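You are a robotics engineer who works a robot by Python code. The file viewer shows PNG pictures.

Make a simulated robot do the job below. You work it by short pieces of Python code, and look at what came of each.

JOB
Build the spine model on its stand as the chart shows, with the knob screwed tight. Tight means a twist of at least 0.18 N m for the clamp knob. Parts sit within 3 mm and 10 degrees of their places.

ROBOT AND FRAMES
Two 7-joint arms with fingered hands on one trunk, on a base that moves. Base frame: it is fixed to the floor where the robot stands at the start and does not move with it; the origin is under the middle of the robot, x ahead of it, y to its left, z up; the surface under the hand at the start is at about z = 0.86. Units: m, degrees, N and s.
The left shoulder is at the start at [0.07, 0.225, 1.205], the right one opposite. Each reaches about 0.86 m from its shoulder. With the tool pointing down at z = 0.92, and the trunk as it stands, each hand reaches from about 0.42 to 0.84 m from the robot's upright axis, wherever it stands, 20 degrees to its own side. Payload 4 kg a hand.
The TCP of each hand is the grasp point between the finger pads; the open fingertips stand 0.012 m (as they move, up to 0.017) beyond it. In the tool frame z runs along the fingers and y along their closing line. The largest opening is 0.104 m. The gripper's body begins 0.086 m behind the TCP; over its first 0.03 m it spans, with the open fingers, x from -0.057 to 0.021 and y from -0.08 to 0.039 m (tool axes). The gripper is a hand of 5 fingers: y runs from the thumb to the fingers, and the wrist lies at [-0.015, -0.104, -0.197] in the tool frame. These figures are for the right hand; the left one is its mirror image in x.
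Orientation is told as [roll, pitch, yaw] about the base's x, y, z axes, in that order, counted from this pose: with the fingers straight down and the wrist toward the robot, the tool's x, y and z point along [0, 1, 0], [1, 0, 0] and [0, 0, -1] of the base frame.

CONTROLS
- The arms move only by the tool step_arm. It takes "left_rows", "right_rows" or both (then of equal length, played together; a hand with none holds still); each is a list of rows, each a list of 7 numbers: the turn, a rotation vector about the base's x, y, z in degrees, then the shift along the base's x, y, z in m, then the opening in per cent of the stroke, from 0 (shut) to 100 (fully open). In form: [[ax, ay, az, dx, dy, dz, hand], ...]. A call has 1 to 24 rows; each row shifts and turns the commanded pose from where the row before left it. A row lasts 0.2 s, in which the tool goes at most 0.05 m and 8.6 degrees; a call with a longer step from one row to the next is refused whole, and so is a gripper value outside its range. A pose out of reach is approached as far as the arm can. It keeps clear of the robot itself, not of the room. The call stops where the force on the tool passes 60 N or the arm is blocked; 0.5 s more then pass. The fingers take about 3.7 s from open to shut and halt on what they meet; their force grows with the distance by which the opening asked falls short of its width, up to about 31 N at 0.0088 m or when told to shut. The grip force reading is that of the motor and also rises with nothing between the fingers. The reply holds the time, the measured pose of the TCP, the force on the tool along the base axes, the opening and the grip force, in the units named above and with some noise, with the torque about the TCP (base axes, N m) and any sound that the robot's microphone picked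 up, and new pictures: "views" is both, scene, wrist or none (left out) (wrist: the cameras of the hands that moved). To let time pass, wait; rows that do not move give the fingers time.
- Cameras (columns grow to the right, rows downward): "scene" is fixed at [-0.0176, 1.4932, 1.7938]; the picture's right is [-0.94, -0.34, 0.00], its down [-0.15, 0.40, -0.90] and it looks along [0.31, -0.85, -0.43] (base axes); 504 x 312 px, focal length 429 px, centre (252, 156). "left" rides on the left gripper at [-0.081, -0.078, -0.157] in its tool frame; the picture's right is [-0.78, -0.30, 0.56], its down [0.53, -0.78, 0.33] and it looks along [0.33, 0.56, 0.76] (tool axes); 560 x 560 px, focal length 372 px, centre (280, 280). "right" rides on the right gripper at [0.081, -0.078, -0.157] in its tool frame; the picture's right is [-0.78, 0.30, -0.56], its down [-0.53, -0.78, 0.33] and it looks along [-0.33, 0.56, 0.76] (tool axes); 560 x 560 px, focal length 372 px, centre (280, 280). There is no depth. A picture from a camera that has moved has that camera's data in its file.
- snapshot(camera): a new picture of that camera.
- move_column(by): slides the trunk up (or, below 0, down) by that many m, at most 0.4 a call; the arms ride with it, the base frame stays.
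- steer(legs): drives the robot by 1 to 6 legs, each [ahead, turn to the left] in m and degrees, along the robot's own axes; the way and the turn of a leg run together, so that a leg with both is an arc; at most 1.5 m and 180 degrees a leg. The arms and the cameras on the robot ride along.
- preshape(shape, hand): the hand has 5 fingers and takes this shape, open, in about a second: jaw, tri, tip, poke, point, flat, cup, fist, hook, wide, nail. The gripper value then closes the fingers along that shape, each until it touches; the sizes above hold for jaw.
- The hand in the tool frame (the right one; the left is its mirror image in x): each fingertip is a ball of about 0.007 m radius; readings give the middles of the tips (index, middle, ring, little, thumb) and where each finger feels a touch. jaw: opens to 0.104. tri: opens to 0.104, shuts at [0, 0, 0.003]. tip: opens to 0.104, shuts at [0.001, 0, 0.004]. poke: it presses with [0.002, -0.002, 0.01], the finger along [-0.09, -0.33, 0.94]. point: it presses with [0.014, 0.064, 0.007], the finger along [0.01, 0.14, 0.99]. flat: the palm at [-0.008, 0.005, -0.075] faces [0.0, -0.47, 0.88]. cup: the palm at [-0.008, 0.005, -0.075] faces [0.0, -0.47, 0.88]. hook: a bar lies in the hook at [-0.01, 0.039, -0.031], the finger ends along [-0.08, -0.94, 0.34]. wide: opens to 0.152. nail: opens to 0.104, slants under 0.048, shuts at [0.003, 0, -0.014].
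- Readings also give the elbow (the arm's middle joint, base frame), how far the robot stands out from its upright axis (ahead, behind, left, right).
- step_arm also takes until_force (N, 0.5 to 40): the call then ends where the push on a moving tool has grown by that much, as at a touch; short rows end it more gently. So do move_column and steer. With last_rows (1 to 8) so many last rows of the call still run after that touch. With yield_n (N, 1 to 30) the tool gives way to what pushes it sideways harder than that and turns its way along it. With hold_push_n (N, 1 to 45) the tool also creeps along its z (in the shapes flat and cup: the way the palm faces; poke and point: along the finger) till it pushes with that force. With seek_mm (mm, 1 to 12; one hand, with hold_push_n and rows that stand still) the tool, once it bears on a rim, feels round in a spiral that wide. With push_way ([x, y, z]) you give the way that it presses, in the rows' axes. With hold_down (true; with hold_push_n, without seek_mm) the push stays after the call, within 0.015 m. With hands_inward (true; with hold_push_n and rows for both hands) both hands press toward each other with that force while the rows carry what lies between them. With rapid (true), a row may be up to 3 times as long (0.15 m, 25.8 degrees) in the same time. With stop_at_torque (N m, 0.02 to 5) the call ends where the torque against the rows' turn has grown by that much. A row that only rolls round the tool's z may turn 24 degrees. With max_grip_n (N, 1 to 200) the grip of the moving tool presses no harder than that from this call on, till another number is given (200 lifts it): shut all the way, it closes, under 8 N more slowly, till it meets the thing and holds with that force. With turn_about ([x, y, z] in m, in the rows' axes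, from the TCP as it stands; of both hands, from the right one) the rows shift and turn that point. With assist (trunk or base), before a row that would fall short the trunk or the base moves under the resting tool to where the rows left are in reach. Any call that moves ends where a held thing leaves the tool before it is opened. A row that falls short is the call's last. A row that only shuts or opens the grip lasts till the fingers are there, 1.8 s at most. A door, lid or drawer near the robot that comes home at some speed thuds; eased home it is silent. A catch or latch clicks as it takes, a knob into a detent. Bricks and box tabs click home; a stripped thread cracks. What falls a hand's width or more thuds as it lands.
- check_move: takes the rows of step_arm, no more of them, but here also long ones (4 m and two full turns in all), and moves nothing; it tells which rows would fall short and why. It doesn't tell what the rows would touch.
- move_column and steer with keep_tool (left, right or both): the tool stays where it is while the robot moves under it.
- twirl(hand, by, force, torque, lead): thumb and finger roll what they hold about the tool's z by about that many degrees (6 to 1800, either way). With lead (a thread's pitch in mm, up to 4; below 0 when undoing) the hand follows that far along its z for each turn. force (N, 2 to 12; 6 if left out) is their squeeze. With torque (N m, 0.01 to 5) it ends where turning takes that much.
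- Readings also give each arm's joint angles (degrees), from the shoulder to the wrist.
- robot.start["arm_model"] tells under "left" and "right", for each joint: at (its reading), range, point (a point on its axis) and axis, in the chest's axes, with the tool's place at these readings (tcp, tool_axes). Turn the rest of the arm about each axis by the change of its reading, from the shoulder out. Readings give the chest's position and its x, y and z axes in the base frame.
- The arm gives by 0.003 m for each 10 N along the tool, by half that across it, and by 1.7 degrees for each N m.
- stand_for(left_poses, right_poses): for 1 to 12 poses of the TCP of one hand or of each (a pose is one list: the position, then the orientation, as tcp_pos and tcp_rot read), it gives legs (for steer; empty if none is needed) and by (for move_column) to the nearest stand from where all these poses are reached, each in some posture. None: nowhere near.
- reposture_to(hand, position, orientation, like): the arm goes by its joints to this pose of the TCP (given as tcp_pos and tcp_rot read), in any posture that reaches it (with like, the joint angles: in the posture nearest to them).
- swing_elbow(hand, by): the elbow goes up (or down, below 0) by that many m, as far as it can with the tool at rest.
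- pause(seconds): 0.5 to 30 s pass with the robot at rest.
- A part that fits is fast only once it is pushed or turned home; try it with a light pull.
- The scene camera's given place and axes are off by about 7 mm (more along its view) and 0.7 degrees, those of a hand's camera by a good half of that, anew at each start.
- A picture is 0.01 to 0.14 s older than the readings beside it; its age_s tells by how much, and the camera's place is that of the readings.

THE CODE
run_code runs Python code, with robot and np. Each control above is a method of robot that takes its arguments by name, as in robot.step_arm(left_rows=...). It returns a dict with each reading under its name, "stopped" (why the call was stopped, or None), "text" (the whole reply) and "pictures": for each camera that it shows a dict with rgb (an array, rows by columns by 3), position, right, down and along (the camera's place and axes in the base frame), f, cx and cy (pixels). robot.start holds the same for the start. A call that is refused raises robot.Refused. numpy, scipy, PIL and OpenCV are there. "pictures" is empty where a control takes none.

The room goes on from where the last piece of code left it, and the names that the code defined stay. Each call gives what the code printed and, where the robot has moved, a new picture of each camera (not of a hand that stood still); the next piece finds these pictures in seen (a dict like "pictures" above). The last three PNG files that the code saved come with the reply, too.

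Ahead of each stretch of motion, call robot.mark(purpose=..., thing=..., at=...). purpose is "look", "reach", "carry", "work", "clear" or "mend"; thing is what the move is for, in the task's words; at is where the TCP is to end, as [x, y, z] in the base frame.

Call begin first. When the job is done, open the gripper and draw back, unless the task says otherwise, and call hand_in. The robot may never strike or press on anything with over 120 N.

Request:
begin()

```text
The code runs in /workdir/runs/start0.
time_s: 0.0
left_tcp_pos: [0.5801, 0.1595, 1.1392]
left_tcp_rot: [0.0, 0.0, 0.0]
left_force: [0.2, -0.4, 0.3]
left_torque: [-0.01, -0.02, 0.02]
left_grip_width: 0.1036
left_gripper_force: 0.0
left_shape: jaw
left_fingertips: [[-0.0063, 0.0577, 0.003], [0.0109, 0.0582, 0.0035], [0.0286, 0.0603, -0.0004], [0.0433, 0.0565, -0.0188], [0.0004, -0.0584, 0.0024]]
left_joint angles: [75.0, 31.3, -44.5, 103.1, 49.3, -107.5, 47.3]
left_elbow: [0.3517, 0.3835, 1.1424]
right_tcp_pos: [0.5004, -0.3499, 1.1621]
right_tcp_rot: [-0.1, 0.0, 0.0]
right_force: [-0.7, 0.7, 0.0]
right_torque: [0.01, -0.05, 0.0]
right_grip_width: 0.1036
right_gripper_force: 0.0
right_shape: jaw
right_fingertips: [[0.0059, 0.0584, 0.0025], [-0.0106, 0.0583, 0.0045], [-0.0285, 0.0589, -0.0002], [-0.0425, 0.0568, -0.0185], [-0.0001, -0.0591, 0.0021]]
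right_joint angles: [-12.1, 118.4, 24.0, 113.0, 97.4, -57.2, 38.3]
right_elbow: [0.1215, -0.5103, 1.3612]
trunk travel left (down, up): [-0.7, 0.24]
robot x, y, heading: [-0.001, 0.0023, 0.2]
stands out: [0.656, 0.27, 0.463, 0.591]
chest position: [0.0014, -0.0007, 1.2059]
chest axes: [[1.0, 0.0, -0.0002], [0.0, 1.0, 0.0001], [0.0002, -0.0001, 1.0]]
at 0 s; pictures: scene, right, left
```

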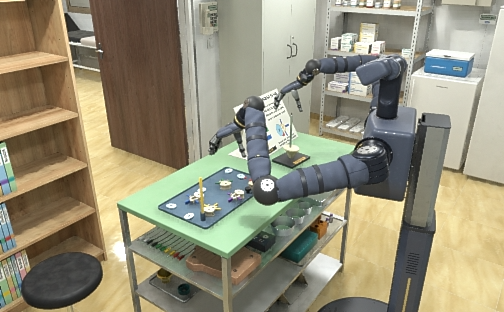

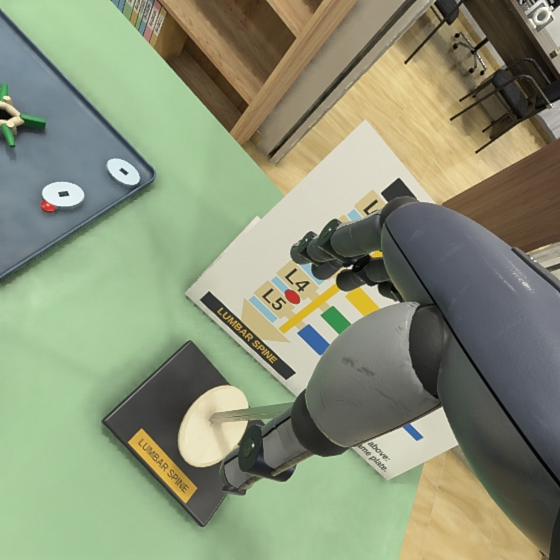

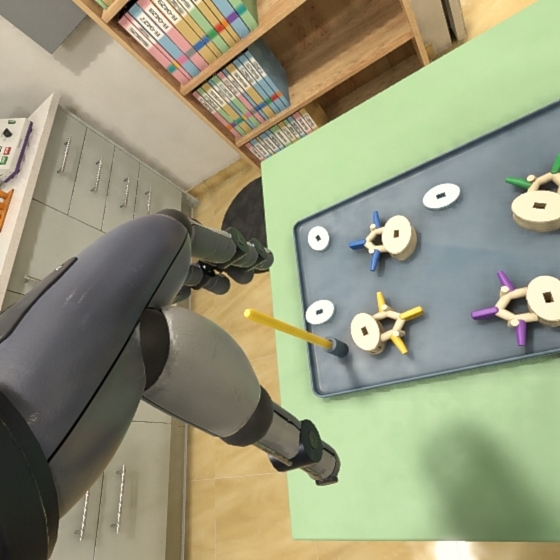

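```python
from PIL import Image
import cv2, json
P=robot.start['pictures']
for k,v in P.items():
    print(k,{a:(b if a!='rgb' else b.shape) for a,b in v.items()})
def up(p,name,s=2,box=None):
    im=Image.fromarray(p['rgb'] if isinstance(p,dict) else p)
    if box: im=im.crop(box)
    im=im.resize((int(im.width*s),int(im.height*s)),Image.LANCZOS); im.save(name)
up(P['scene'],'a.png',5,(110,60,370,280))
up(P['right'],'b.png',2.5)
up(P['left'],'c.png',4,(230,130,560,420))
print(robot.start['arm_model'])
print([k for k in robot.start])
```

```text
scene {'position': array([-0.0176,  1.4932,  1.7938]), 'right': array([-0.939 , -0.3438,  0.    ]), 'down': array([-0.1466,  0.4004, -0.9045]), 'along': array([ 0.311 , -0.8494, -0.4264]), 'f': 428.6, 'cx': 252.0, 'cy': 156.0, 'age_s': 0.102, 'rgb': (312, 504, 3)}
right {'position': array([ 0.424 , -0.2678,  1.3204]), 'right': array([ 0.2958, -0.7766,  0.5562]), 'down': array([-0.7775, -0.5341, -0.3322]), 'along': array([ 0.555 , -0.3341, -0.7618]), 'f': 371.8, 'cx': 280.0, 'cy': 280.0, 'age_s': 0.103, 'rgb': (560, 560, 3)}
left {'position': array([0.504 , 0.0782, 1.2967]), 'right': array([-0.2955, -0.7768, -0.556 ]), 'down': array([-0.7775,  0.5338, -0.3325]), 'along': array([ 0.555 ,  0.334 , -0.7618]), 'f': 371.8, 'cx': 280.0, 'cy': 280.0, 'age_s': 0.118, 'rgb': (560, 560, 3)}
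{'left': {'at': [74.97, 31.29, -44.49, 103.07, 49.32, -107.48, 47.3], 'range': [[-66.0, 170.0], [-23.0, 147.0], [-147.0, 147.0], [2.0, 144.0], [-164.0, 164.0], [-115.0, 115.0], [-172.0, 172.0]], 'point': [[0.0698, 0.1551, 0.0001], [0.0698, 0.2251, 0.0001], [0.1515, 0.2765, -0.0219], [0.3529, 0.3845, -0.0611], [0.4047, 0.3224, -0.0003], [0.4755, 0.1747, 0.1323], [0.5086, 0.1747, 0.0884]], 'axis': [[0.0, -1.0, 0.0001], [0.2592, 0.0001, 0.9658], [-0.8253, -0.5194, 0.2215], [0.1762, -0.6096, -0.7729], [-0.3358, 0.7008, -0.6293], [-0.5868, -0.6783, -0.4422], [-0.6019, 0.0001, 0.7986]], 'slides': [False, False, False, False, False, False, False], 'tcp': [0.58, 0.1596, -0.0649], 'tool_axes': [[-0.0001, 1.0, -0.0002], [1.0, 0.0001, 0.0001], [0.0001, -0.0002, -1.0]]}, 'right': {'at': [-12.14, 118.38, 23.98, 112.97, 97.4, -57.18, 38.33], 'range': [[-66.0, 170.0], [-23.0, 147.0], [-147.0, 147.0], [2.0, 144.0], [-164.0, 164.0], [-115.0, 115.0], [-172.0, 172.0]], 'point': [[0.0698, -0.1549, 0.0001], [0.0698, -0.2249, 0.0001], [0.0797, -0.312, 0.0461], [0.1221, -0.5114, 0.1566], [0.2161, -0.4744, 0.1628], [0.3958, -0.3645, 0.1551], [0.4289, -0.3645, 0.1112]], 'axis': [[0.0, -1.0, 0.0001], [-0.9777, 0.0, 0.2101], [0.0998, -0.8798, 0.4647], [-0.2284, 0.4343, 0.8713], [0.8526, 0.5212, -0.0363], [0.4954, -0.7844, 0.3732], [0.6017, 0.0, -0.7987]], 'slides': [False, False, False, False, False, False, False], 'tcp': [0.5002, -0.3495, -0.0421], 'tool_axes': [[-0.0001, 1.0, 0.0], [1.0, 0.0001, -0.0001], [-0.0001, 0.0, -1.0]]}}
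['stopped', 'text', 'time_s', 'left_tcp_pos', 'left_tcp_rot', 'left_force', 'left_torque', 'left_grip_width', 'left_gripper_force', 'left_shape', 'left_fingertips', 'left_joint angles', 'left_elbow', 'right_tcp_pos', 'right_tcp_rot', 'right_force', 'right_torque', 'right_grip_width', 'right_gripper_force', 'right_shape', 'right_fingertips', 'right_joint angles', 'right_elbow', 'trunk travel left (down, up)', 'robot x, y, heading', 'stands out', 'chest position', 'chest axes', 'pictures', 'arm_model']
at 0 s; pictures: a.png, b.png, c.png
```

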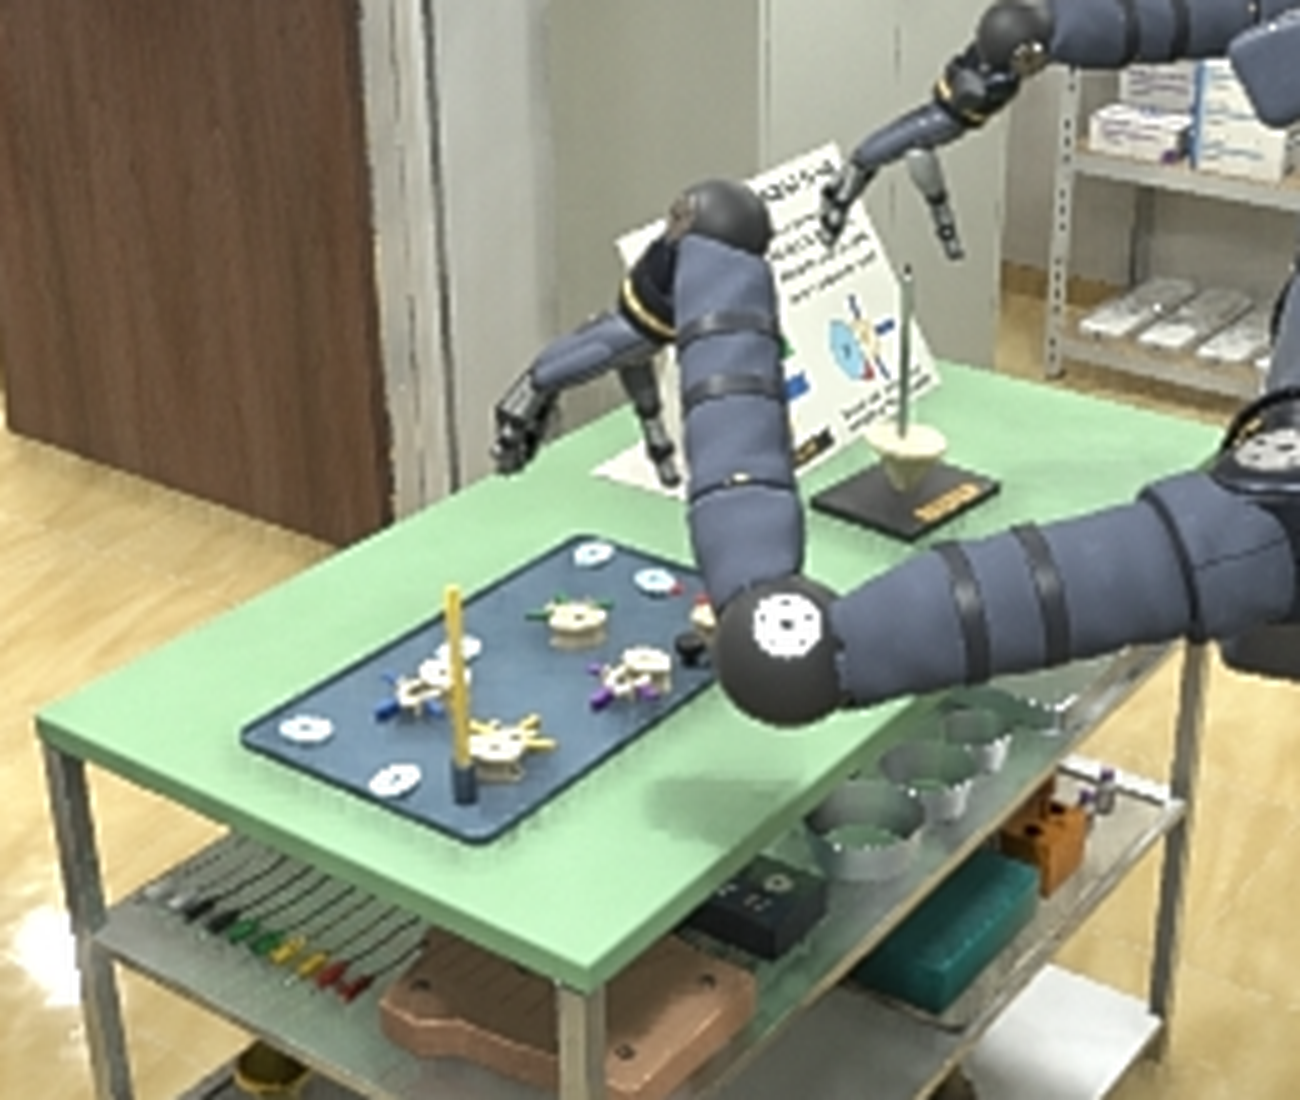

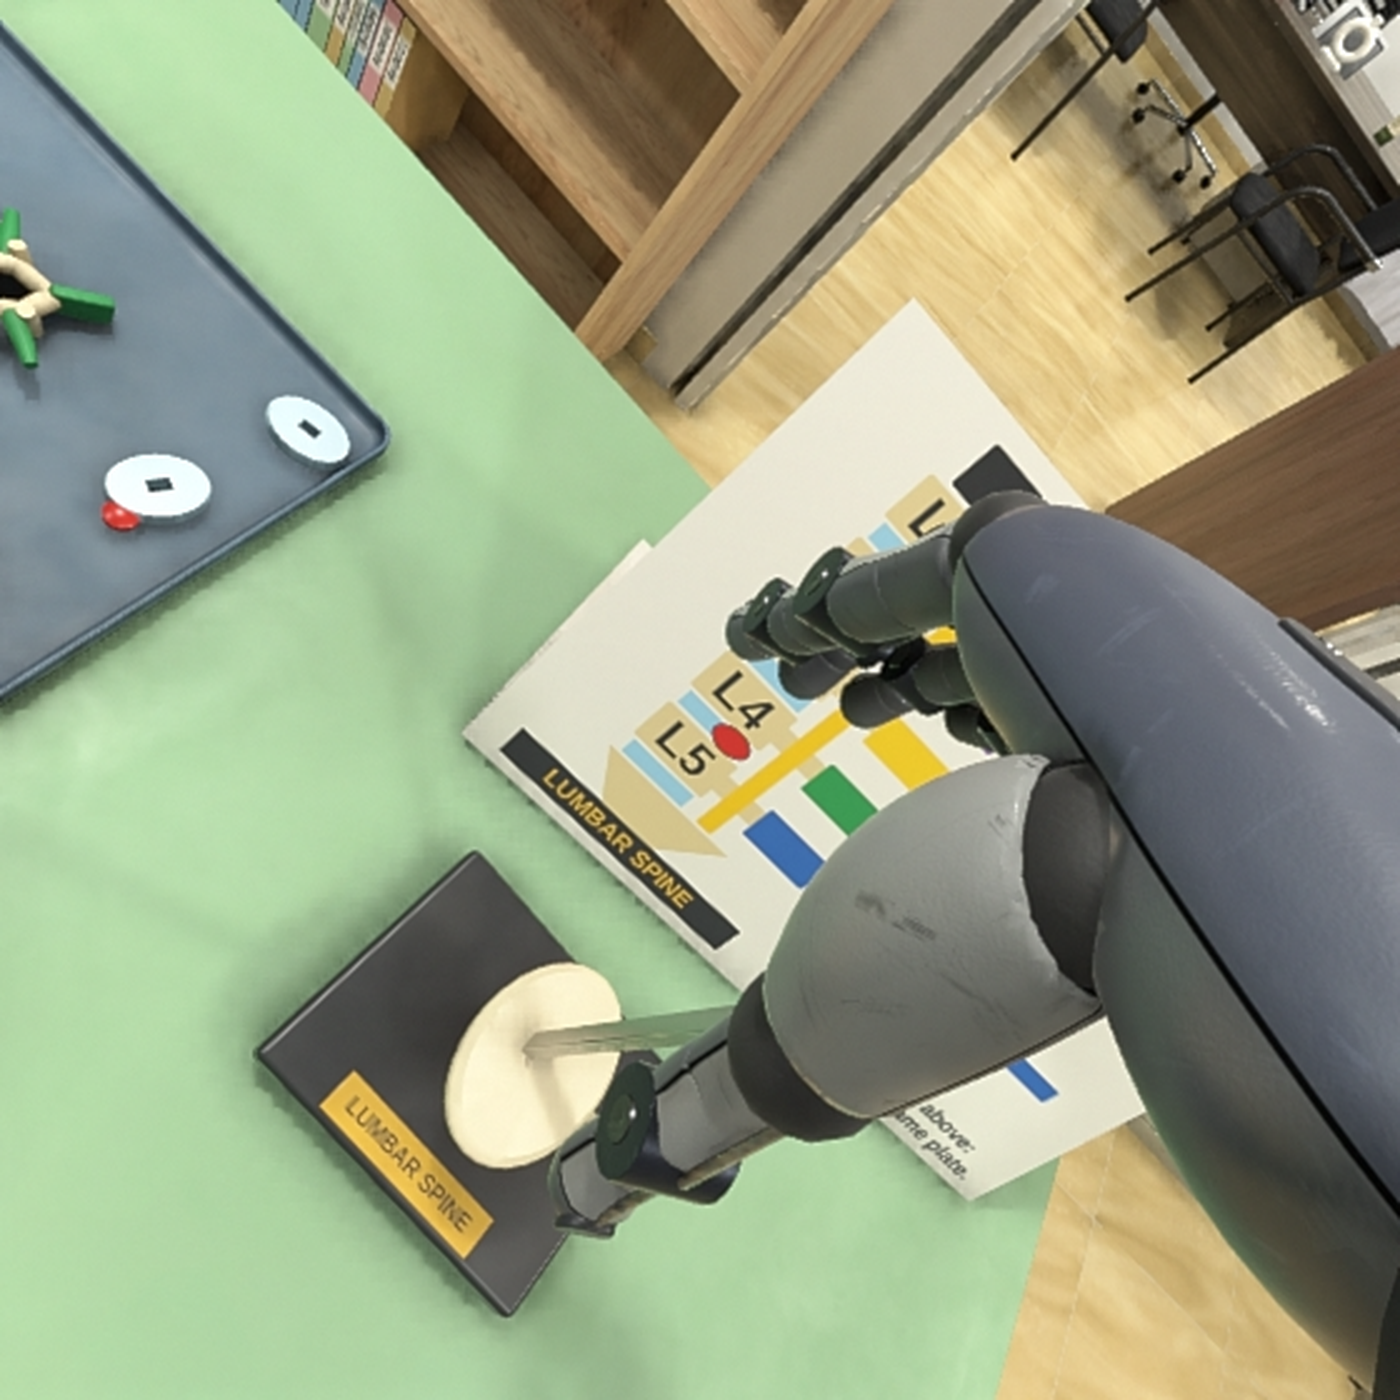

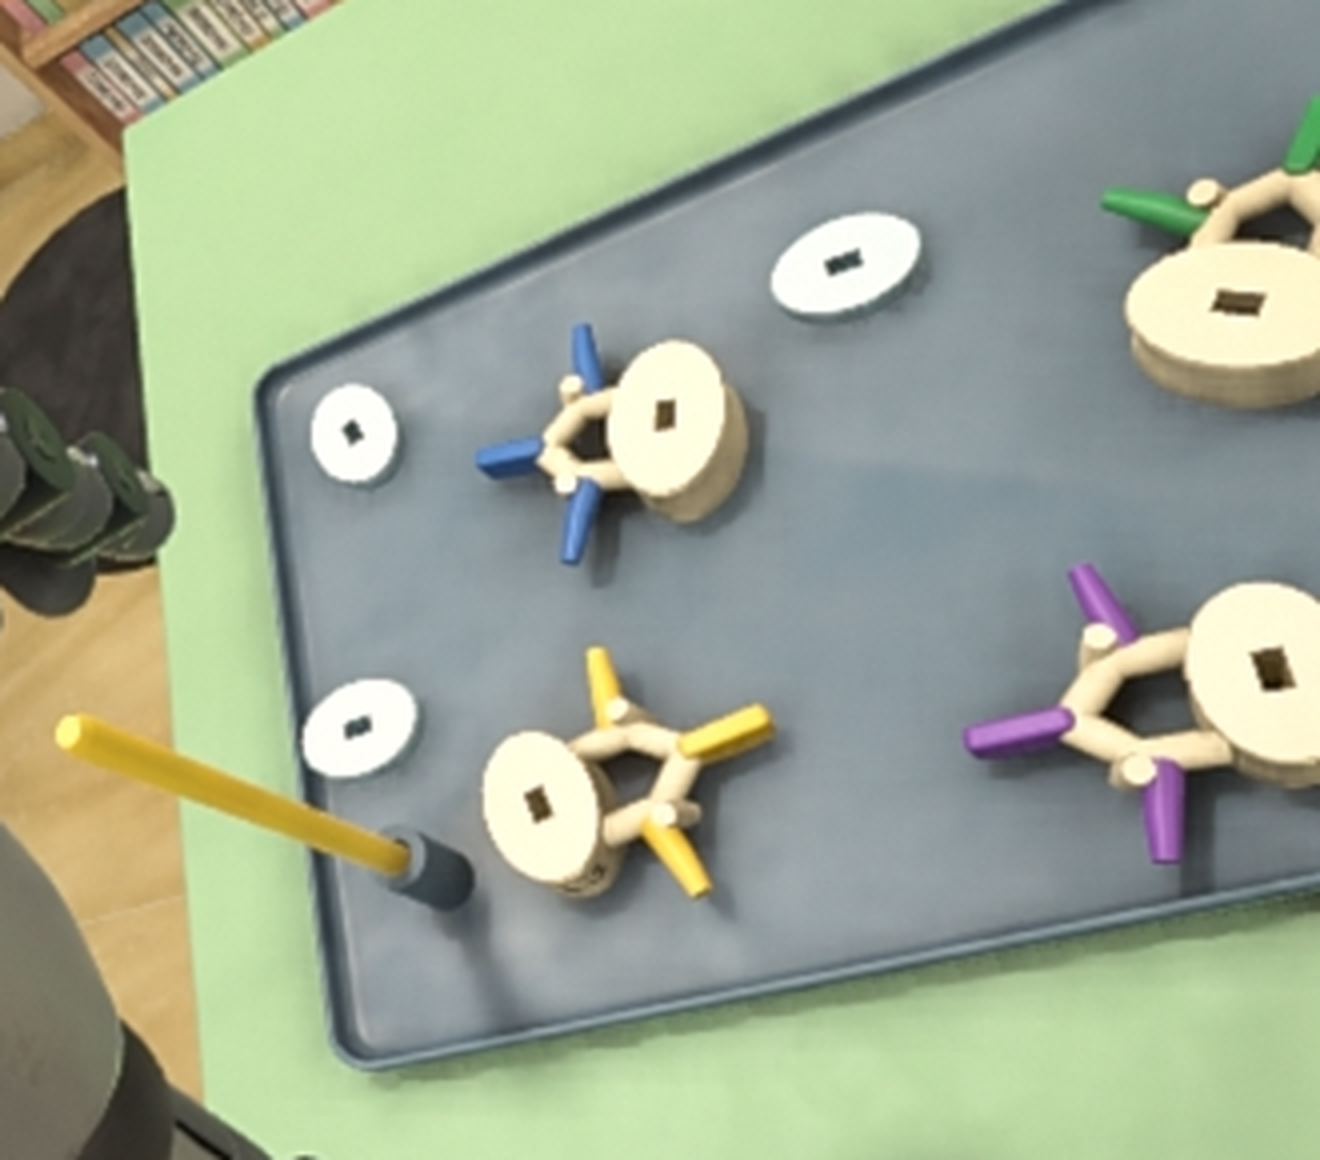

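```python
from scipy.spatial.transform import Rotation as Rot
from PIL import ImageDraw
def ray(p,u,v):
    d=np.array(p['along'])+np.array(p['right'])*(u-p['cx'])/p['f']+np.array(p['down'])*(v-p['cy'])/p['f']
    return np.array(p['position']),d/np.linalg.norm(d)
def hit(p,u,v,z):
    o,d=ray(p,u,v); return o+d*(z-o[2])/d[2]
def proj(p,X):
    d=np.asarray(X,float)-p['position']; w=d@p['along']
    return np.stack([p['cx']+p['f']*(d@p['right'])/w,p['cy']+p['f']*(d@p['down'])/w],-1)
def tri(obs):
    A=np.zeros((3,3));b=np.zeros(3)
    for p,u,v in obs:
        o,d=ray(p,u,v);M=np.eye(3)-np.outer(d,d);A+=M;b+=M@o
    X=np.linalg.solve(A,b)
    return X,[np.round(proj(p,X)-[u,v],1) for p,u,v in obs]
def ortho(p,z,x0,x1,y0,y1,res=0.0005,grid=0.05,name=None):
    # up = +x, left = +y
    xs=np.arange(x1,x0,-res);ys=np.arange(y1,y0,-res)
    Y,X=np.meshgrid(ys,xs);uv=proj(p,np.stack([X,Y,np.full_like(X,z)],-1))-0.5
    im=cv2.remap(p['rgb'],uv[...,0].astype('f'),uv[...,1].astype('f'),cv2.INTER_CUBIC)
    I=Image.fromarray(im)
    if grid:
        D=ImageDraw.Draw(I)
        for x in np.arange(np.ceil(x0/grid)*grid,x1,grid):
            D.line([(0,(x1-x)/res),(I.width,(x1-x)/res)],fill=(255,0,255),width=1);D.text((2,(x1-x)/res),'%.3f'%x,fill=(255,0,0))
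        for y in np.arange(np.ceil(y0/grid)*grid,y1,grid):
            D.line([((y1-y)/res,0),((y1-y)/res,I.height)],fill=(255,0,255),width=1);D.text(((y1-y)/res+2,2),'%.3f'%y,fill=(255,0,0))
    if name:I.save(name)
    return I
ortho(P['left'],0.865,0.3,1.0,-0.2,0.65,0.0007,name='a.png')
ortho(P['right'],0.865,0.3,1.0,-0.65,0.2,0.0007,name='b.png')
print(tri([(P['right'],212,418),(P['scene'],110+903/5,60+436/5)]))
print(tri([(P['left'],230+72/4,130+735/4),(P['scene'],110+452/5,60+590/5)]))
print(tri([(P['left'],230+353/4,130+432/4),(P['scene'],110+305/5,60+728/5)]))
print(tri([(P['right'],124,171.5),(P['scene'],110+593/5,60+553/5)]))
```

```text
(array([ 0.49594763, -0.43192113,  0.91099956]), [array([-4.2, 15.3]), array([-3.1, -0.6])])
(array([0.66327603, 0.22703283, 1.04083378]), [array([ 9.2, 11.7]), array([-2.8, -2.2])])
(array([0.829644  , 0.18387488, 0.85956223]), [array([5.6, 7.2]), array([-2.5, -2.1])])
(array([ 0.73639801, -0.19455556,  0.86067119]), [array([-8. , 12.2]), array([-3.1, -2.6])])
at 0 s; pictures: a.png, b.png
```

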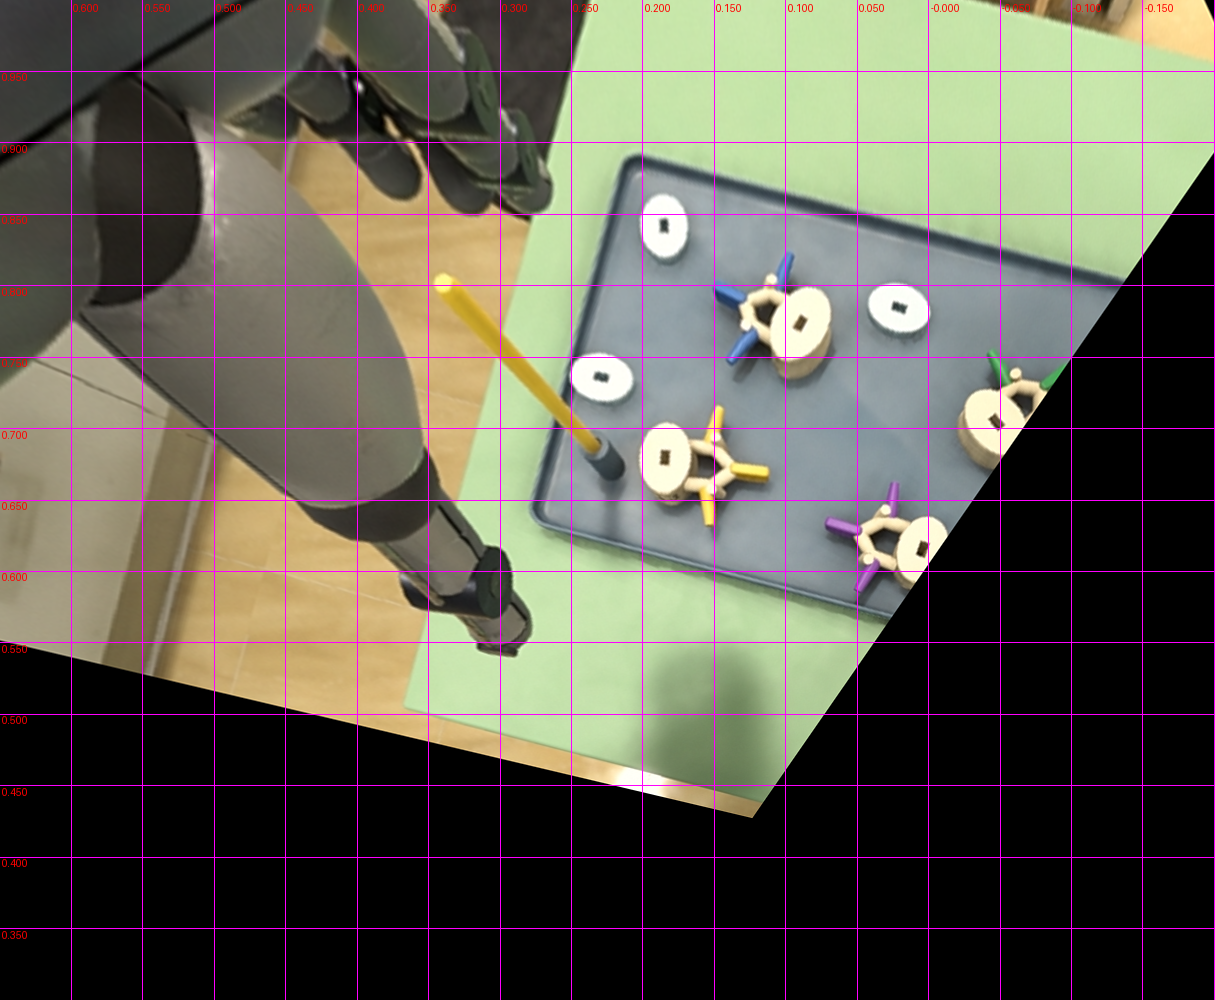

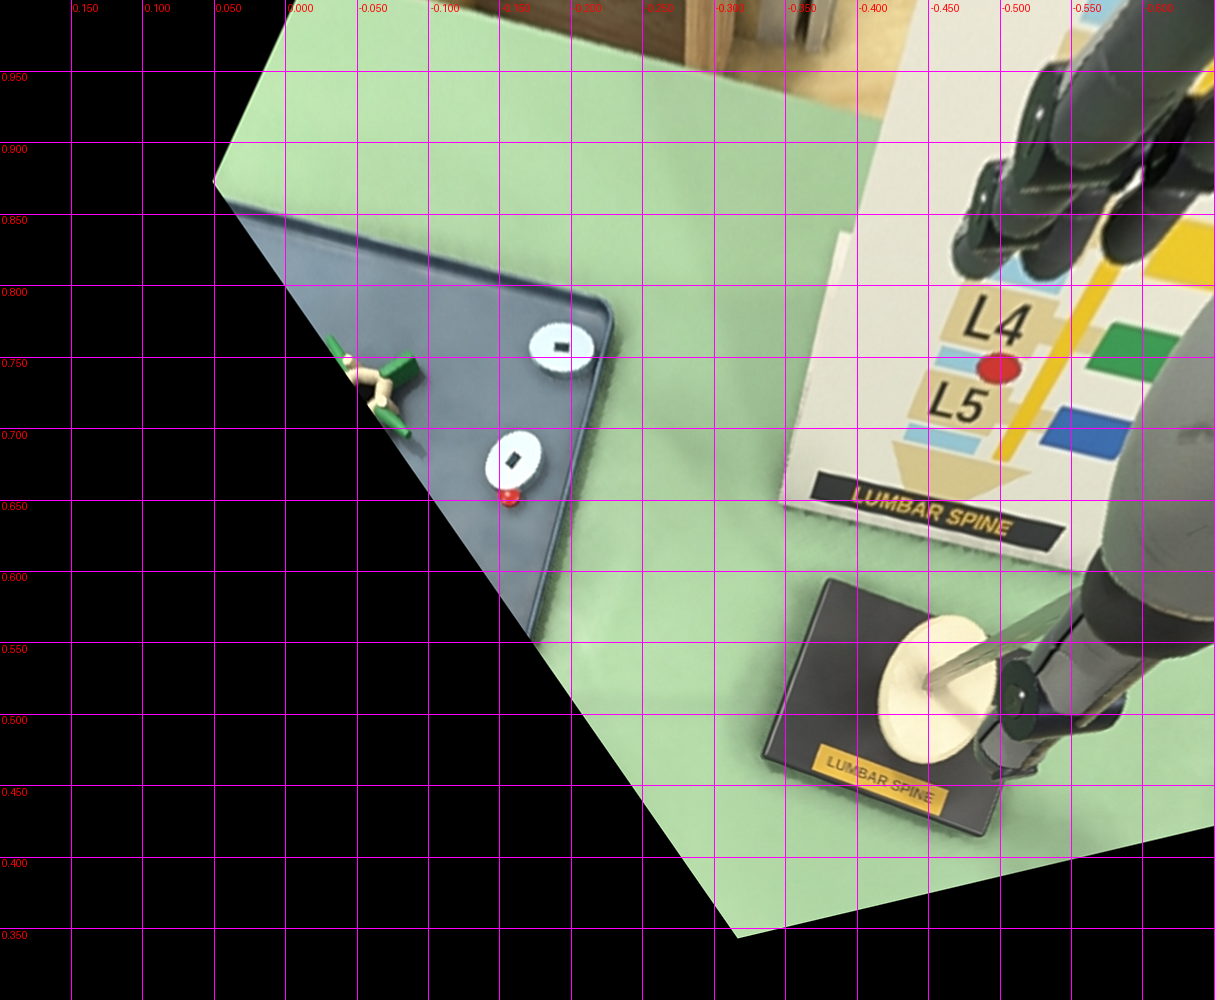

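```python
R0=np.array([[0,1,0],[1,0,0],[0,0,-1.]]).T
def Rm(rpy): return Rot.from_euler('xyz',rpy,degrees=True).as_matrix()@R0
def rpy(R): return Rot.from_matrix(R@R0.T).as_euler('xyz',degrees=True)
S=robot.start
CAM={}
for h in('left','right'):
    R=Rm(S[h+'_tcp_rot']);t=np.array(S[h+'_tcp_pos']);p=P[h]
    CAM[h]=(R.T@(p['position']-t),R.T@np.stack([p['right'],p['down'],p['along']],1))
    print(h,CAM[h])
def camat(h,t,R):
    c,A=CAM[h];B=R@A
    return dict(position=np.array(t)+R@c,right=B[:,0],down=B[:,1],along=B[:,2],f=371.8,cx=280.,cy=280.)
pr=P['right'];ps=P['scene']
BL=hit(pr,465/2.5,735/2.5,0.862);BR=hit(pr,970/2.5,1200/2.5,0.862)
TL=tri([(pr,915/2.5,298/2.5),(ps,110+615/5-3.5,60+240/5-2)]);print(BL,BR,TL)
TL=TL[0];TR=TL+BR-BL
rod0=hit(pr,212,418,0.91);print(rod0, proj(ps,rod0), [ (z,proj(ps,[rod0[0],rod0[1],z])) for z in (1.05,1.07,1.09)], 110+907/5,60+265/5)
pts=np.array([BL,BR,TR,TL,rod0,[rod0[0],rod0[1],1.08]])
for t,r in [([0.48,-0.35,1.18],[0,-15,-45]),([0.45,-0.40,1.18],[0,-20,-50]),([0.45,-0.42,1.16],[0,-15,-60]),([0.42,-0.42,1.16],[0,-15,-60]),([0.42,-0.45,1.14],[0,-15,-60]),([0.45,-0.40,1.15],[10,-10,-60])]:
    print(t,r,proj(camat('right',t,Rm(r)),pts).round().tolist())
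for t,r in [([0.55,-0.15,1.15],[0,-20,-50]),([0.55,-0.1,1.15],[0,-10,-40]),([0.5,-0.2,1.15],[0,-20,-45])]:
    print(t,r,proj(camat('left',t,Rm(r)),pts).round().tolist())
```

```text
left (array([-0.0813, -0.0761, -0.1575]), array([[-0.7768,  0.5338,  0.334 ],
       [-0.2955, -0.7775,  0.555 ],
       [ 0.556 ,  0.3325,  0.7618]]))
right (array([ 0.08182359, -0.0764    , -0.15844305]), array([[-0.77756957, -0.53351939, -0.3327699 ],
       [ 0.2958    , -0.7775    ,  0.555     ],
       [-0.55484373,  0.33313167,  0.76238195]]))
[ 0.64992999 -0.34689544  0.862     ] [ 0.55505114 -0.76625123  0.862     ] (array([ 0.78931147, -0.37510944,  1.12168609]), [array([-8.9,  7.6]), array([-0.8, -2.1])])
[ 0.51229816 -0.43011931  0.91      ] [284.24626253 146.46715778] [(1.05, array([285.15614757, 120.54443215])), (1.07, array([285.29033979, 116.72128102])), (1.09, array([285.42562265, 112.86705741]))] 291.4 113.0
[0.48, -0.35, 1.18] [0, -15, -45] [[39.0, 332.0], [301.0, 333.0], [373.0, 187.0], [101.0, 59.0], [165.0, 407.0], [250.0, 344.0]]
[0.45, -0.4, 1.18] [0, -20, -50] [[-65.0, 348.0], [254.0, 329.0], [313.0, 171.0], [-27.0, 20.0], [94.0, 419.0], [174.0, 334.0]]
[0.45, -0.42, 1.16] [0, -15, -60] [[-112.0, 345.0], [240.0, 281.0], [293.0, 103.0], [-181.0, -82.0], [82.0, 402.0], [157.0, 319.0]]
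[0.42, -0.42, 1.16] [0, -15, -60] [[-130.0, 317.0], [230.0, 268.0], [281.0, 88.0], [-208.0, -121.0], [64.0, 376.0], [132.0, 284.0]]
[0.42, -0.45, 1.14] [0, -15, -60] [[-185.0, 320.0], [225.0, 266.0], [279.0, 73.0], [-318.0, -208.0], [36.0, 385.0], [102.0, 282.0]]
[0.45, -0.4, 1.15] [10, -10, -60] [[0.0, 341.0], [295.0, 270.0], [333.0, 85.0], [-83.0, -5.0], [154.0, 386.0], [205.0, 304.0]]
[0.55, -0.15, 1.15] [0, -20, -50] [[432.0, 313.0], [564.0, 89.0], [415.0, -32.0], [249.0, 179.0], [560.0, 230.0], [513.0, 95.0]]
[0.55, -0.1, 1.15] [0, -10, -40] [[449.0, 232.0], [639.0, -22.0], [493.0, -210.0], [274.0, 78.0], [600.0, 152.0], [591.0, -11.0]]
[0.5, -0.2, 1.15] [0, -20, -45] [[399.0, 335.0], [560.0, 108.0], [410.0, -21.0], [225.0, 199.0], [519.0, 268.0], [461.0, 147.0]]
at 0 s; pictures: none, as the robot has not moved
```

```python
poly=np.array([(288,245),(330,217),(385,205),(410,195),(480,230),(560,295),(560,560),(500,520),(440,410),(330,458),(290,480),(235,497),(218,470),(245,420),(300,390),(325,330),(380,300),(335,290),(295,270)],np.int32)
mask=np.zeros((560,560),np.uint8);cv2.fillPoly(mask,[poly],1)
g=np.array([BL+(BR-BL)*a+(TL-BL)*b for a in np.linspace(0.1,1,10) for b in np.linspace(0,1,8)]+[[rod0[0],rod0[1],z] for z in np.linspace(.91,1.1,8)])
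def vis(c,g):
    uv=proj(c,g).round().astype(int);ok=(uv>4).all(1)&(uv<556).all(1);uv=uv.clip(0,559)
    return ok&(mask[uv[:,1],uv[:,0]]==0)
rng=np.random.default_rng(0);res=[]
for i in range(30000):
    t=np.array([0.5,-0.35,1.17])+rng.uniform([-.1,-.1,-.01],[.08,.15,.08]);r=rng.uniform([-25,-30,-80],[25,10,0])
    c=camat('right',t,Rm(r))
    if vis(c,g).all(): res.append((np.linalg.norm(t-[.5,-.35,1.162])*200+np.linalg.norm(r),t.round(3),r.round(),c['position'].round(3)))
res.sort(key=lambda a:a[0])
for a in res[:12]:print(a)
```

```text
(np.float64(49.933456122293464), array([ 0.465, -0.355,  1.233]), array([-21., -21., -18.]), array([ 0.398, -0.194,  1.318]))
(np.float64(54.63735068086008), array([ 0.482, -0.33 ,  1.24 ]), array([-18., -24., -24.]), array([ 0.422, -0.165,  1.324]))
(np.float64(56.586431768015245), array([ 0.514, -0.326,  1.227]), array([-15., -26., -30.]), array([ 0.462, -0.159,  1.312]))
(np.float64(58.30142977198781), array([ 0.405, -0.357,  1.22 ]), array([-24., -24., -12.]), array([ 0.319, -0.197,  1.29 ]))
(np.float64(58.76630726759214), array([ 0.465, -0.275,  1.187]), array([-25., -27., -19.]), array([ 0.399, -0.104,  1.249]))
(np.float64(59.708032004367865), array([ 0.514, -0.308,  1.243]), array([-20., -23., -27.]), array([ 0.47 , -0.137,  1.323]))
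(np.float64(60.11128921553886), array([ 0.483, -0.293,  1.244]), array([-18., -23., -27.]), array([ 0.433, -0.126,  1.33 ]))
(np.float64(60.62756346897416), array([ 0.41 , -0.295,  1.229]), array([-19., -25., -16.]), array([ 0.331, -0.137,  1.308]))
(np.float64(60.65382923612934), array([ 0.456, -0.291,  1.235]), array([-23., -26., -20.]), array([ 0.391, -0.122,  1.304]))
(np.float64(61.16611518078922), array([ 0.444, -0.267,  1.21 ]), array([-22., -25., -19.]), array([ 0.377, -0.099,  1.281]))
(np.float64(61.20256688634814), array([ 0.463, -0.313,  1.173]), array([-21., -19., -42.]), array([ 0.469, -0.14 ,  1.259]))
(np.float64(61.97722130732981), array([ 0.477, -0.341,  1.198]), array([-13., -12., -50.]), array([ 0.5  , -0.187,  1.313]))
at 0 s; pictures: none, as the robot has not moved
```

```python
ST=dict(robot.start); LOG=[dict(P)]
PIC={'r0':P['right'],'l0':P['left'],'s0':P['scene']}
def upd(r):
    for k,v in r.items(): ST[k]=v
    return r
def pose(h): return np.array(ST[h+'_tcp_pos'],float),Rm(ST[h+'_tcp_rot'])
CMD={h:pose(h) for h in('left','right')}
CMD['left']=(np.array([.58,.16,1.14]),Rm([0,0,0]));CMD['right']=(np.array([.5,-.35,1.162]),Rm([0,0,0]))
GR={'left':100,'right':100}
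def mkrows(h,wps,g=None,v=0.04,w=7.5,start=None):
    t,R=start or CMD[h];rows=[];gg=GR[h]
    for wp in wps:
        t1=np.array(wp[0],float);R1=R if wp[1] is None else wp[1]
        g1=wp[2] if len(wp)>2 and wp[2] is not None else (g if g is not None else gg)
        vv=wp[3] if len(wp)>3 else v
        rv=Rot.from_matrix(R1@R.T).as_rotvec(degrees=True)
        n=max(1,int(np.ceil(max(np.linalg.norm(t1-t)/vv,np.linalg.norm(rv)/w)-1e-6)))
        for i in range(n): rows.append([*map(float,rv/n),*map(float,(t1-t)/n),float(g1)])
        t,R,gg=t1,R1,g1
    return rows,(t,R),gg
def brief(r,h):
    print('t',r.get('time_s'),'stopped',r.get('stopped'),{k[len(h)+1:]:v for k,v in r.items() if k.startswith(h) and 'elbow' not in k},{k:v for k,v in r.items() if 'sound' in k or 'heard' in k})
def go(h,wps,g=None,v=0.04,w=7.5,views='wrist',hold=0,**kw):
    rows,end,gg=mkrows(h,wps,g,v,w)
    rows+=[[0,0,0,0,0,0,gg]]*hold
    for i in range(0,len(rows),24):
        last=i+24>=len(rows)
        r=upd(robot.step_arm(**{h+'_rows':rows[i:i+24]},views=views if last else 'none',**kw))
        if r['stopped']: break
    GR[h]=gg
    CMD[h]=end if not r['stopped'] and 'hold_push_n' not in kw else (pose(h)[0],end[1] if np.linalg.norm(Rot.from_matrix(end[1]@pose(h)[1].T).as_rotvec(degrees=True))<0.7 else pose(h)[1])
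    brief(r,h);return r
robot.mark(purpose='look',thing='chart',at=[0.465,-0.29,1.21])
rows,_,_=mkrows('right',[([0.465,-0.29,1.21],Rm([-20,-24,-25]))])
print(robot.check_move(right_rows=rows)['text'])
```

```text
every row is in reach
right fingertips at the last pose, as now bent (base frame): [[0.517, -0.309, 1.23], [0.51, -0.323, 1.235], [0.5, -0.335, 1.243], [0.487, -0.337, 1.264], [0.417, -0.268, 1.185]]
at 0 s; pictures: scene
```

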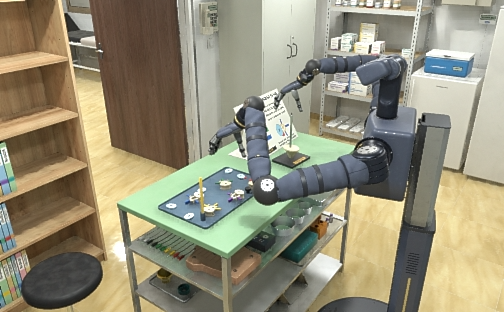

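```python
r=go('right',[([0.465,-0.29,1.21],Rm([-20,-24,-25]))])
def snap(c,n=4):
    ps=[robot.snapshot(camera=c) for i in range(n)]
    p=dict(ps[-1]['pictures'][c]);
    p['rgb']=np.mean([q['pictures'][c]['rgb'].astype(float) for q in ps],0).round().astype(np.uint8)
    for k in('position','right','down','along'): p[k]=np.mean([q['pictures'][c][k] for q in ps],0)
    p['all']=[q['pictures'][c]['position'] for q in ps]
    p['cam']=c;p['keys']=list(ps[-1].keys())
    return p
PIC['r1']=p=snap('right');print(p['all'],p['keys'])
def planar(p,O,U,V,W,H):
    a,b=np.meshgrid(np.linspace(-.05,1.05,W),np.linspace(-.05,1.05,H))
    uv=proj(p,O+a[...,None]*U+b[...,None]*V)-.5
    return cv2.remap(p['rgb'],uv[...,0].astype('f'),uv[...,1].astype('f'),cv2.INTER_LANCZOS4)
Image.fromarray(planar(p,TL,BR-BL,BL-TL,1400,1000)).save('a.png')
up(p,'b.png',2.5)
```

```text
t 1.9 stopped None {'tcp_pos': [0.4646, -0.2898, 1.2095], 'tcp_rot': [-20.0, -24.1, -25.0], 'force': [0.0, 1.2, 0.0], 'torque': [0.05, 0.01, 0.02], 'grip_width': 0.1036, 'gripper_force': 0.0, 'shape': 'jaw', 'fingertips': [[0.0059, 0.0584, 0.0025], [-0.0106, 0.0583, 0.0045], [-0.0285, 0.0589, -0.0002], [-0.0425, 0.0568, -0.0185], [-0.0001, -0.0591, 0.0021]], 'joint angles': [-17.9, 145.2, 39.0, 131.6, 74.8, -88.0, 97.8], "joints allow a turn about the tool's z of": [30.0, -190.0]} {}
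[array([ 0.4109, -0.1209,  1.2876]), array([ 0.4109, -0.1209,  1.2876]), array([ 0.4109, -0.1209,  1.2876]), array([ 0.4109, -0.1209,  1.2876])] ['stopped', 'text', 'taken', 'pictures']
at 2 s; pictures: scene, right, a.png, b.png
```

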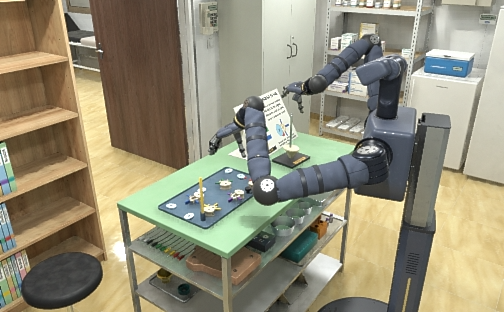

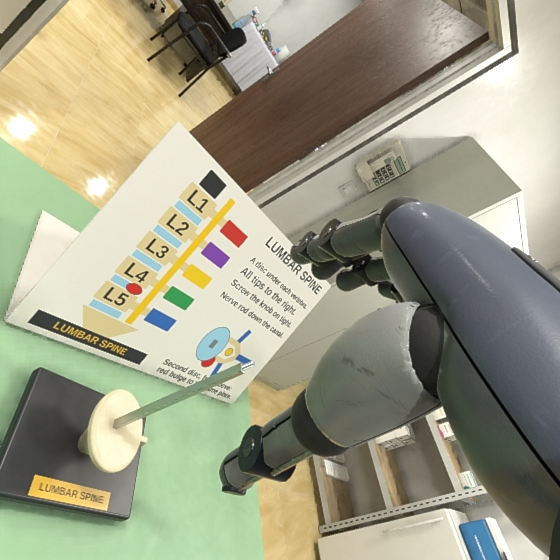

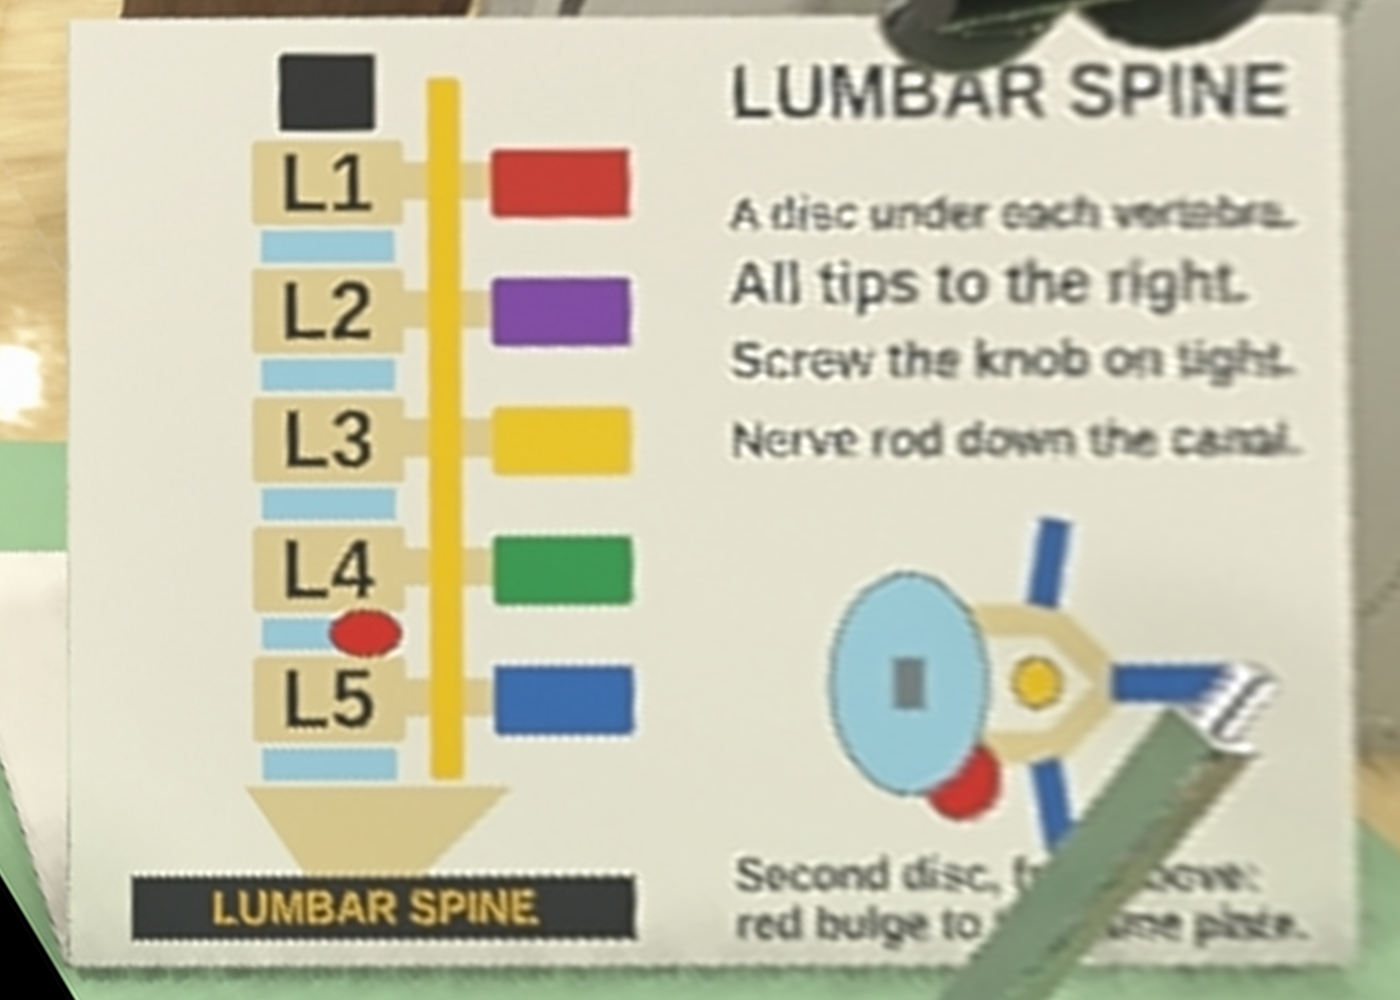

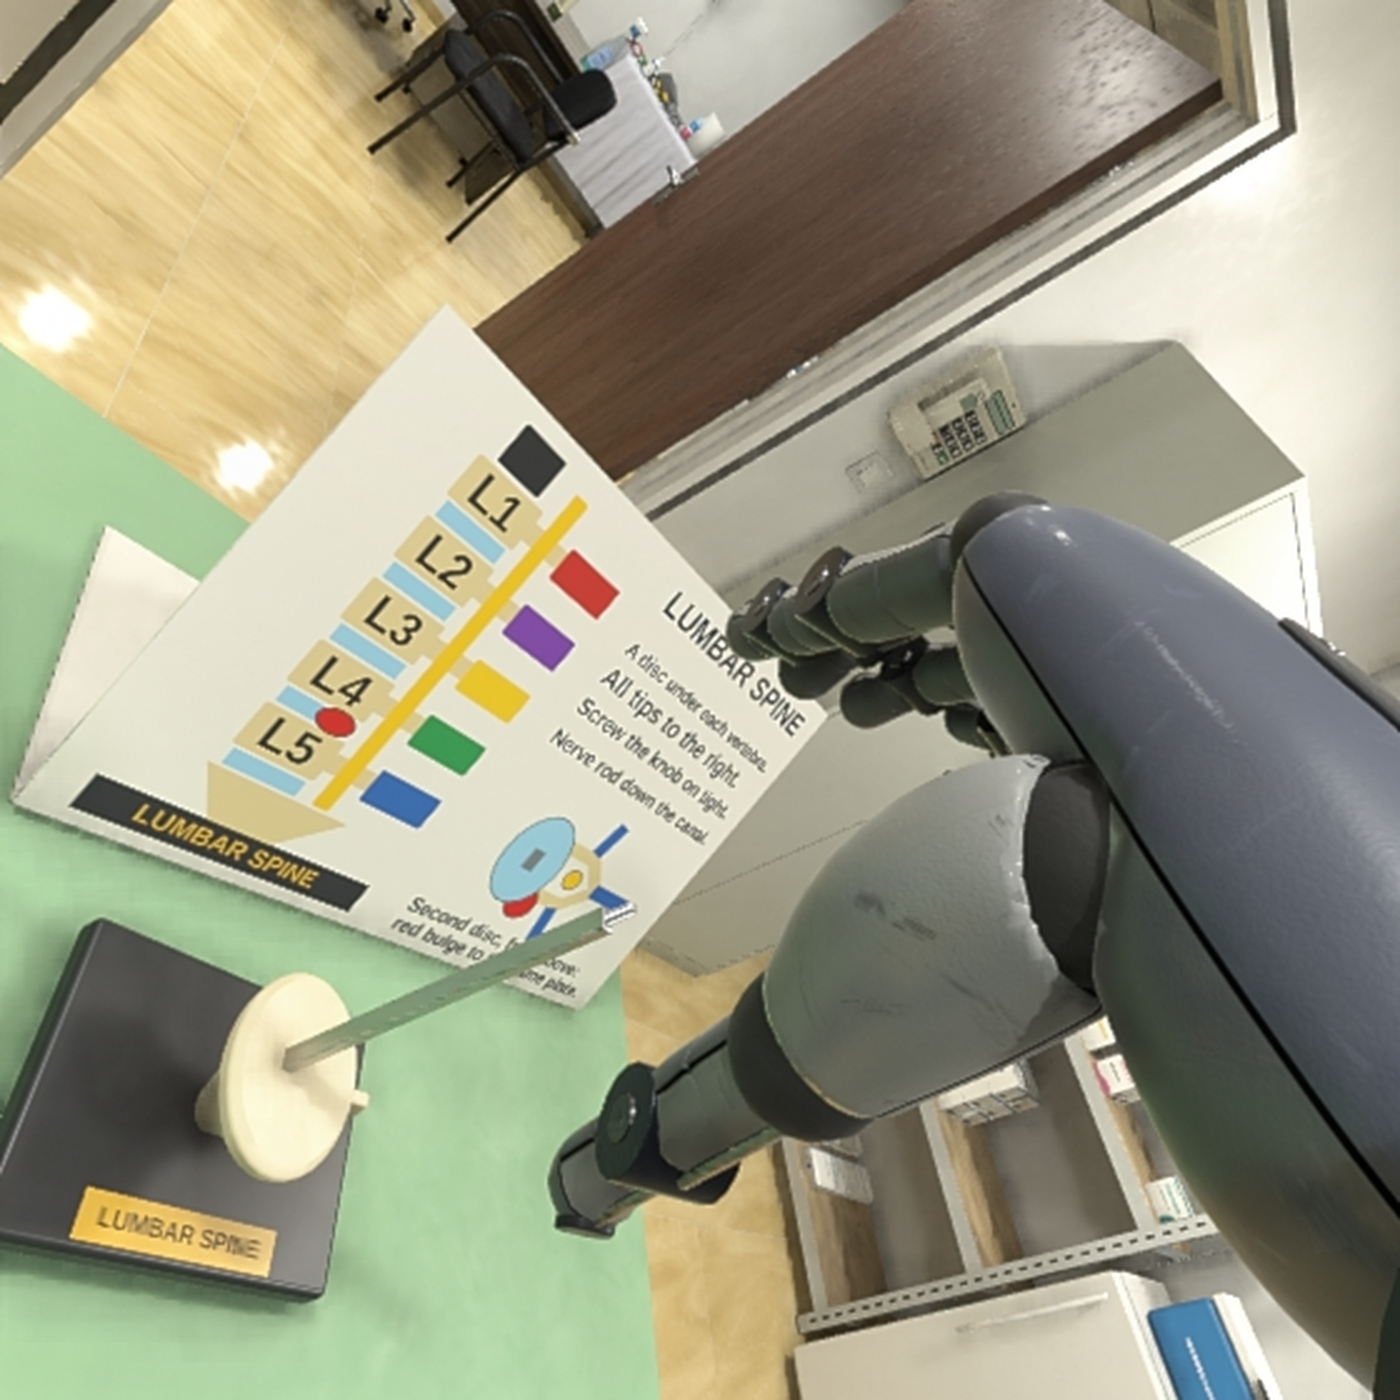

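```python
def crop(p,u,v,hw,s=None,name='a.png',marks=(),lines=(),hh=None,grid=10):
    hh=hh or hw;s=s or int(1000/(2*hw));u0=int(u-hw);v0=int(v-hh)
    im=Image.fromarray(p['rgb']).crop((u0,v0,u0+2*hw,v0+2*hh)).resize((2*hw*s,2*hh*s),Image.BICUBIC)
    D=ImageDraw.Draw(im)
    for a in range(-(-u0//grid)*grid,u0+2*hw,grid):
        D.line([((a-u0)*s,0),((a-u0)*s,8)],fill=(255,0,0));D.text(((a-u0)*s+2,8),str(a),fill=(255,0,0))
    for a in range(-(-v0//grid)*grid,v0+2*hh,grid):
        D.line([(0,(a-v0)*s),(8,(a-v0)*s)],fill=(255,0,0));D.text((10,(a-v0)*s-4),str(a),fill=(255,0,0))
    for m in marks:
        x,y=(m[0]-u0)*s,(m[1]-v0)*s;D.line([(x-6,y),(x+6,y)],fill=(255,0,255));D.line([(x,y-6),(x,y+6)],fill=(255,0,255))
    for L in lines:
        D.line([((a-u0)*s,(b-v0)*s) for a,b in L],fill=(255,0,0))
    if name: im.save(name);print(name,'origin',u0,v0,'scale',s)
    return im
crop(PIC['r1'],135,440,135,5,'a.png',hh=100)
crop(PIC['r0'],195,435,105,6,'b.png')
crop(PIC['r0'],85,160,85,7,'c.png')
print(r['text'])
```

```text
a.png origin 0 340 scale 5
b.png origin 90 330 scale 6
c.png origin 0 75 scale 7
time_s: 1.9
left_tcp_pos: [0.5802, 0.158, 1.1397]
left_tcp_rot: [0.0, 0.0, 0.0]
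left_force: [0.0, -0.3, -0.4]
left_torque: [0.05, -0.01, 0.01]
left_grip_width: 0.1036
left_gripper_force: 0.1
left_shape: jaw
left_fingertips: [[-0.0063, 0.0577, 0.003], [0.0109, 0.0582, 0.0035], [0.0286, 0.0603, -0.0004], [0.0433, 0.0565, -0.0188], [0.0004, -0.0584, 0.0024]]
left_joint angles: [75.0, 31.3, -44.5, 103.0, 49.3, -107.5, 47.3]
left_elbow: [0.3517, 0.3835, 1.1424]
right_tcp_pos: [0.4646, -0.2898, 1.2095]
right_tcp_rot: [-20.0, -24.1, -25.0]
right_force: [0.0, 1.2, 0.0]
right_torque: [0.05, 0.01, 0.02]
right_grip_width: 0.1036
right_gripper_force: 0.0
right_shape: jaw
right_fingertips: [[0.0059, 0.0584, 0.0025], [-0.0106, 0.0583, 0.0045], [-0.0285, 0.0589, -0.0002], [-0.0425, 0.0568, -0.0185], [-0.0001, -0.0591, 0.0021]]
right_joint angles: [-17.9, 145.2, 39.0, 131.6, 74.8, -88.0, 97.8]
right_elbow: [0.1713, -0.4049, 1.4642]
right joints allow a turn about the tool's z of: [30.0, -190.0]
trunk travel left (down, up): [-0.7, 0.24]
robot x, y, heading: [-0.001, 0.0023, 0.2]
stands out: [0.656, 0.27, 0.462, 0.481]
chest position: [0.0002, -0.0007, 1.2045]
chest axes: [[1.0, 0.0, 0.0001], [0.0, 1.0, 0.0006], [-0.0001, -0.0006, 1.0]]
at 2 s; pictures: a.png, b.png, c.png
```

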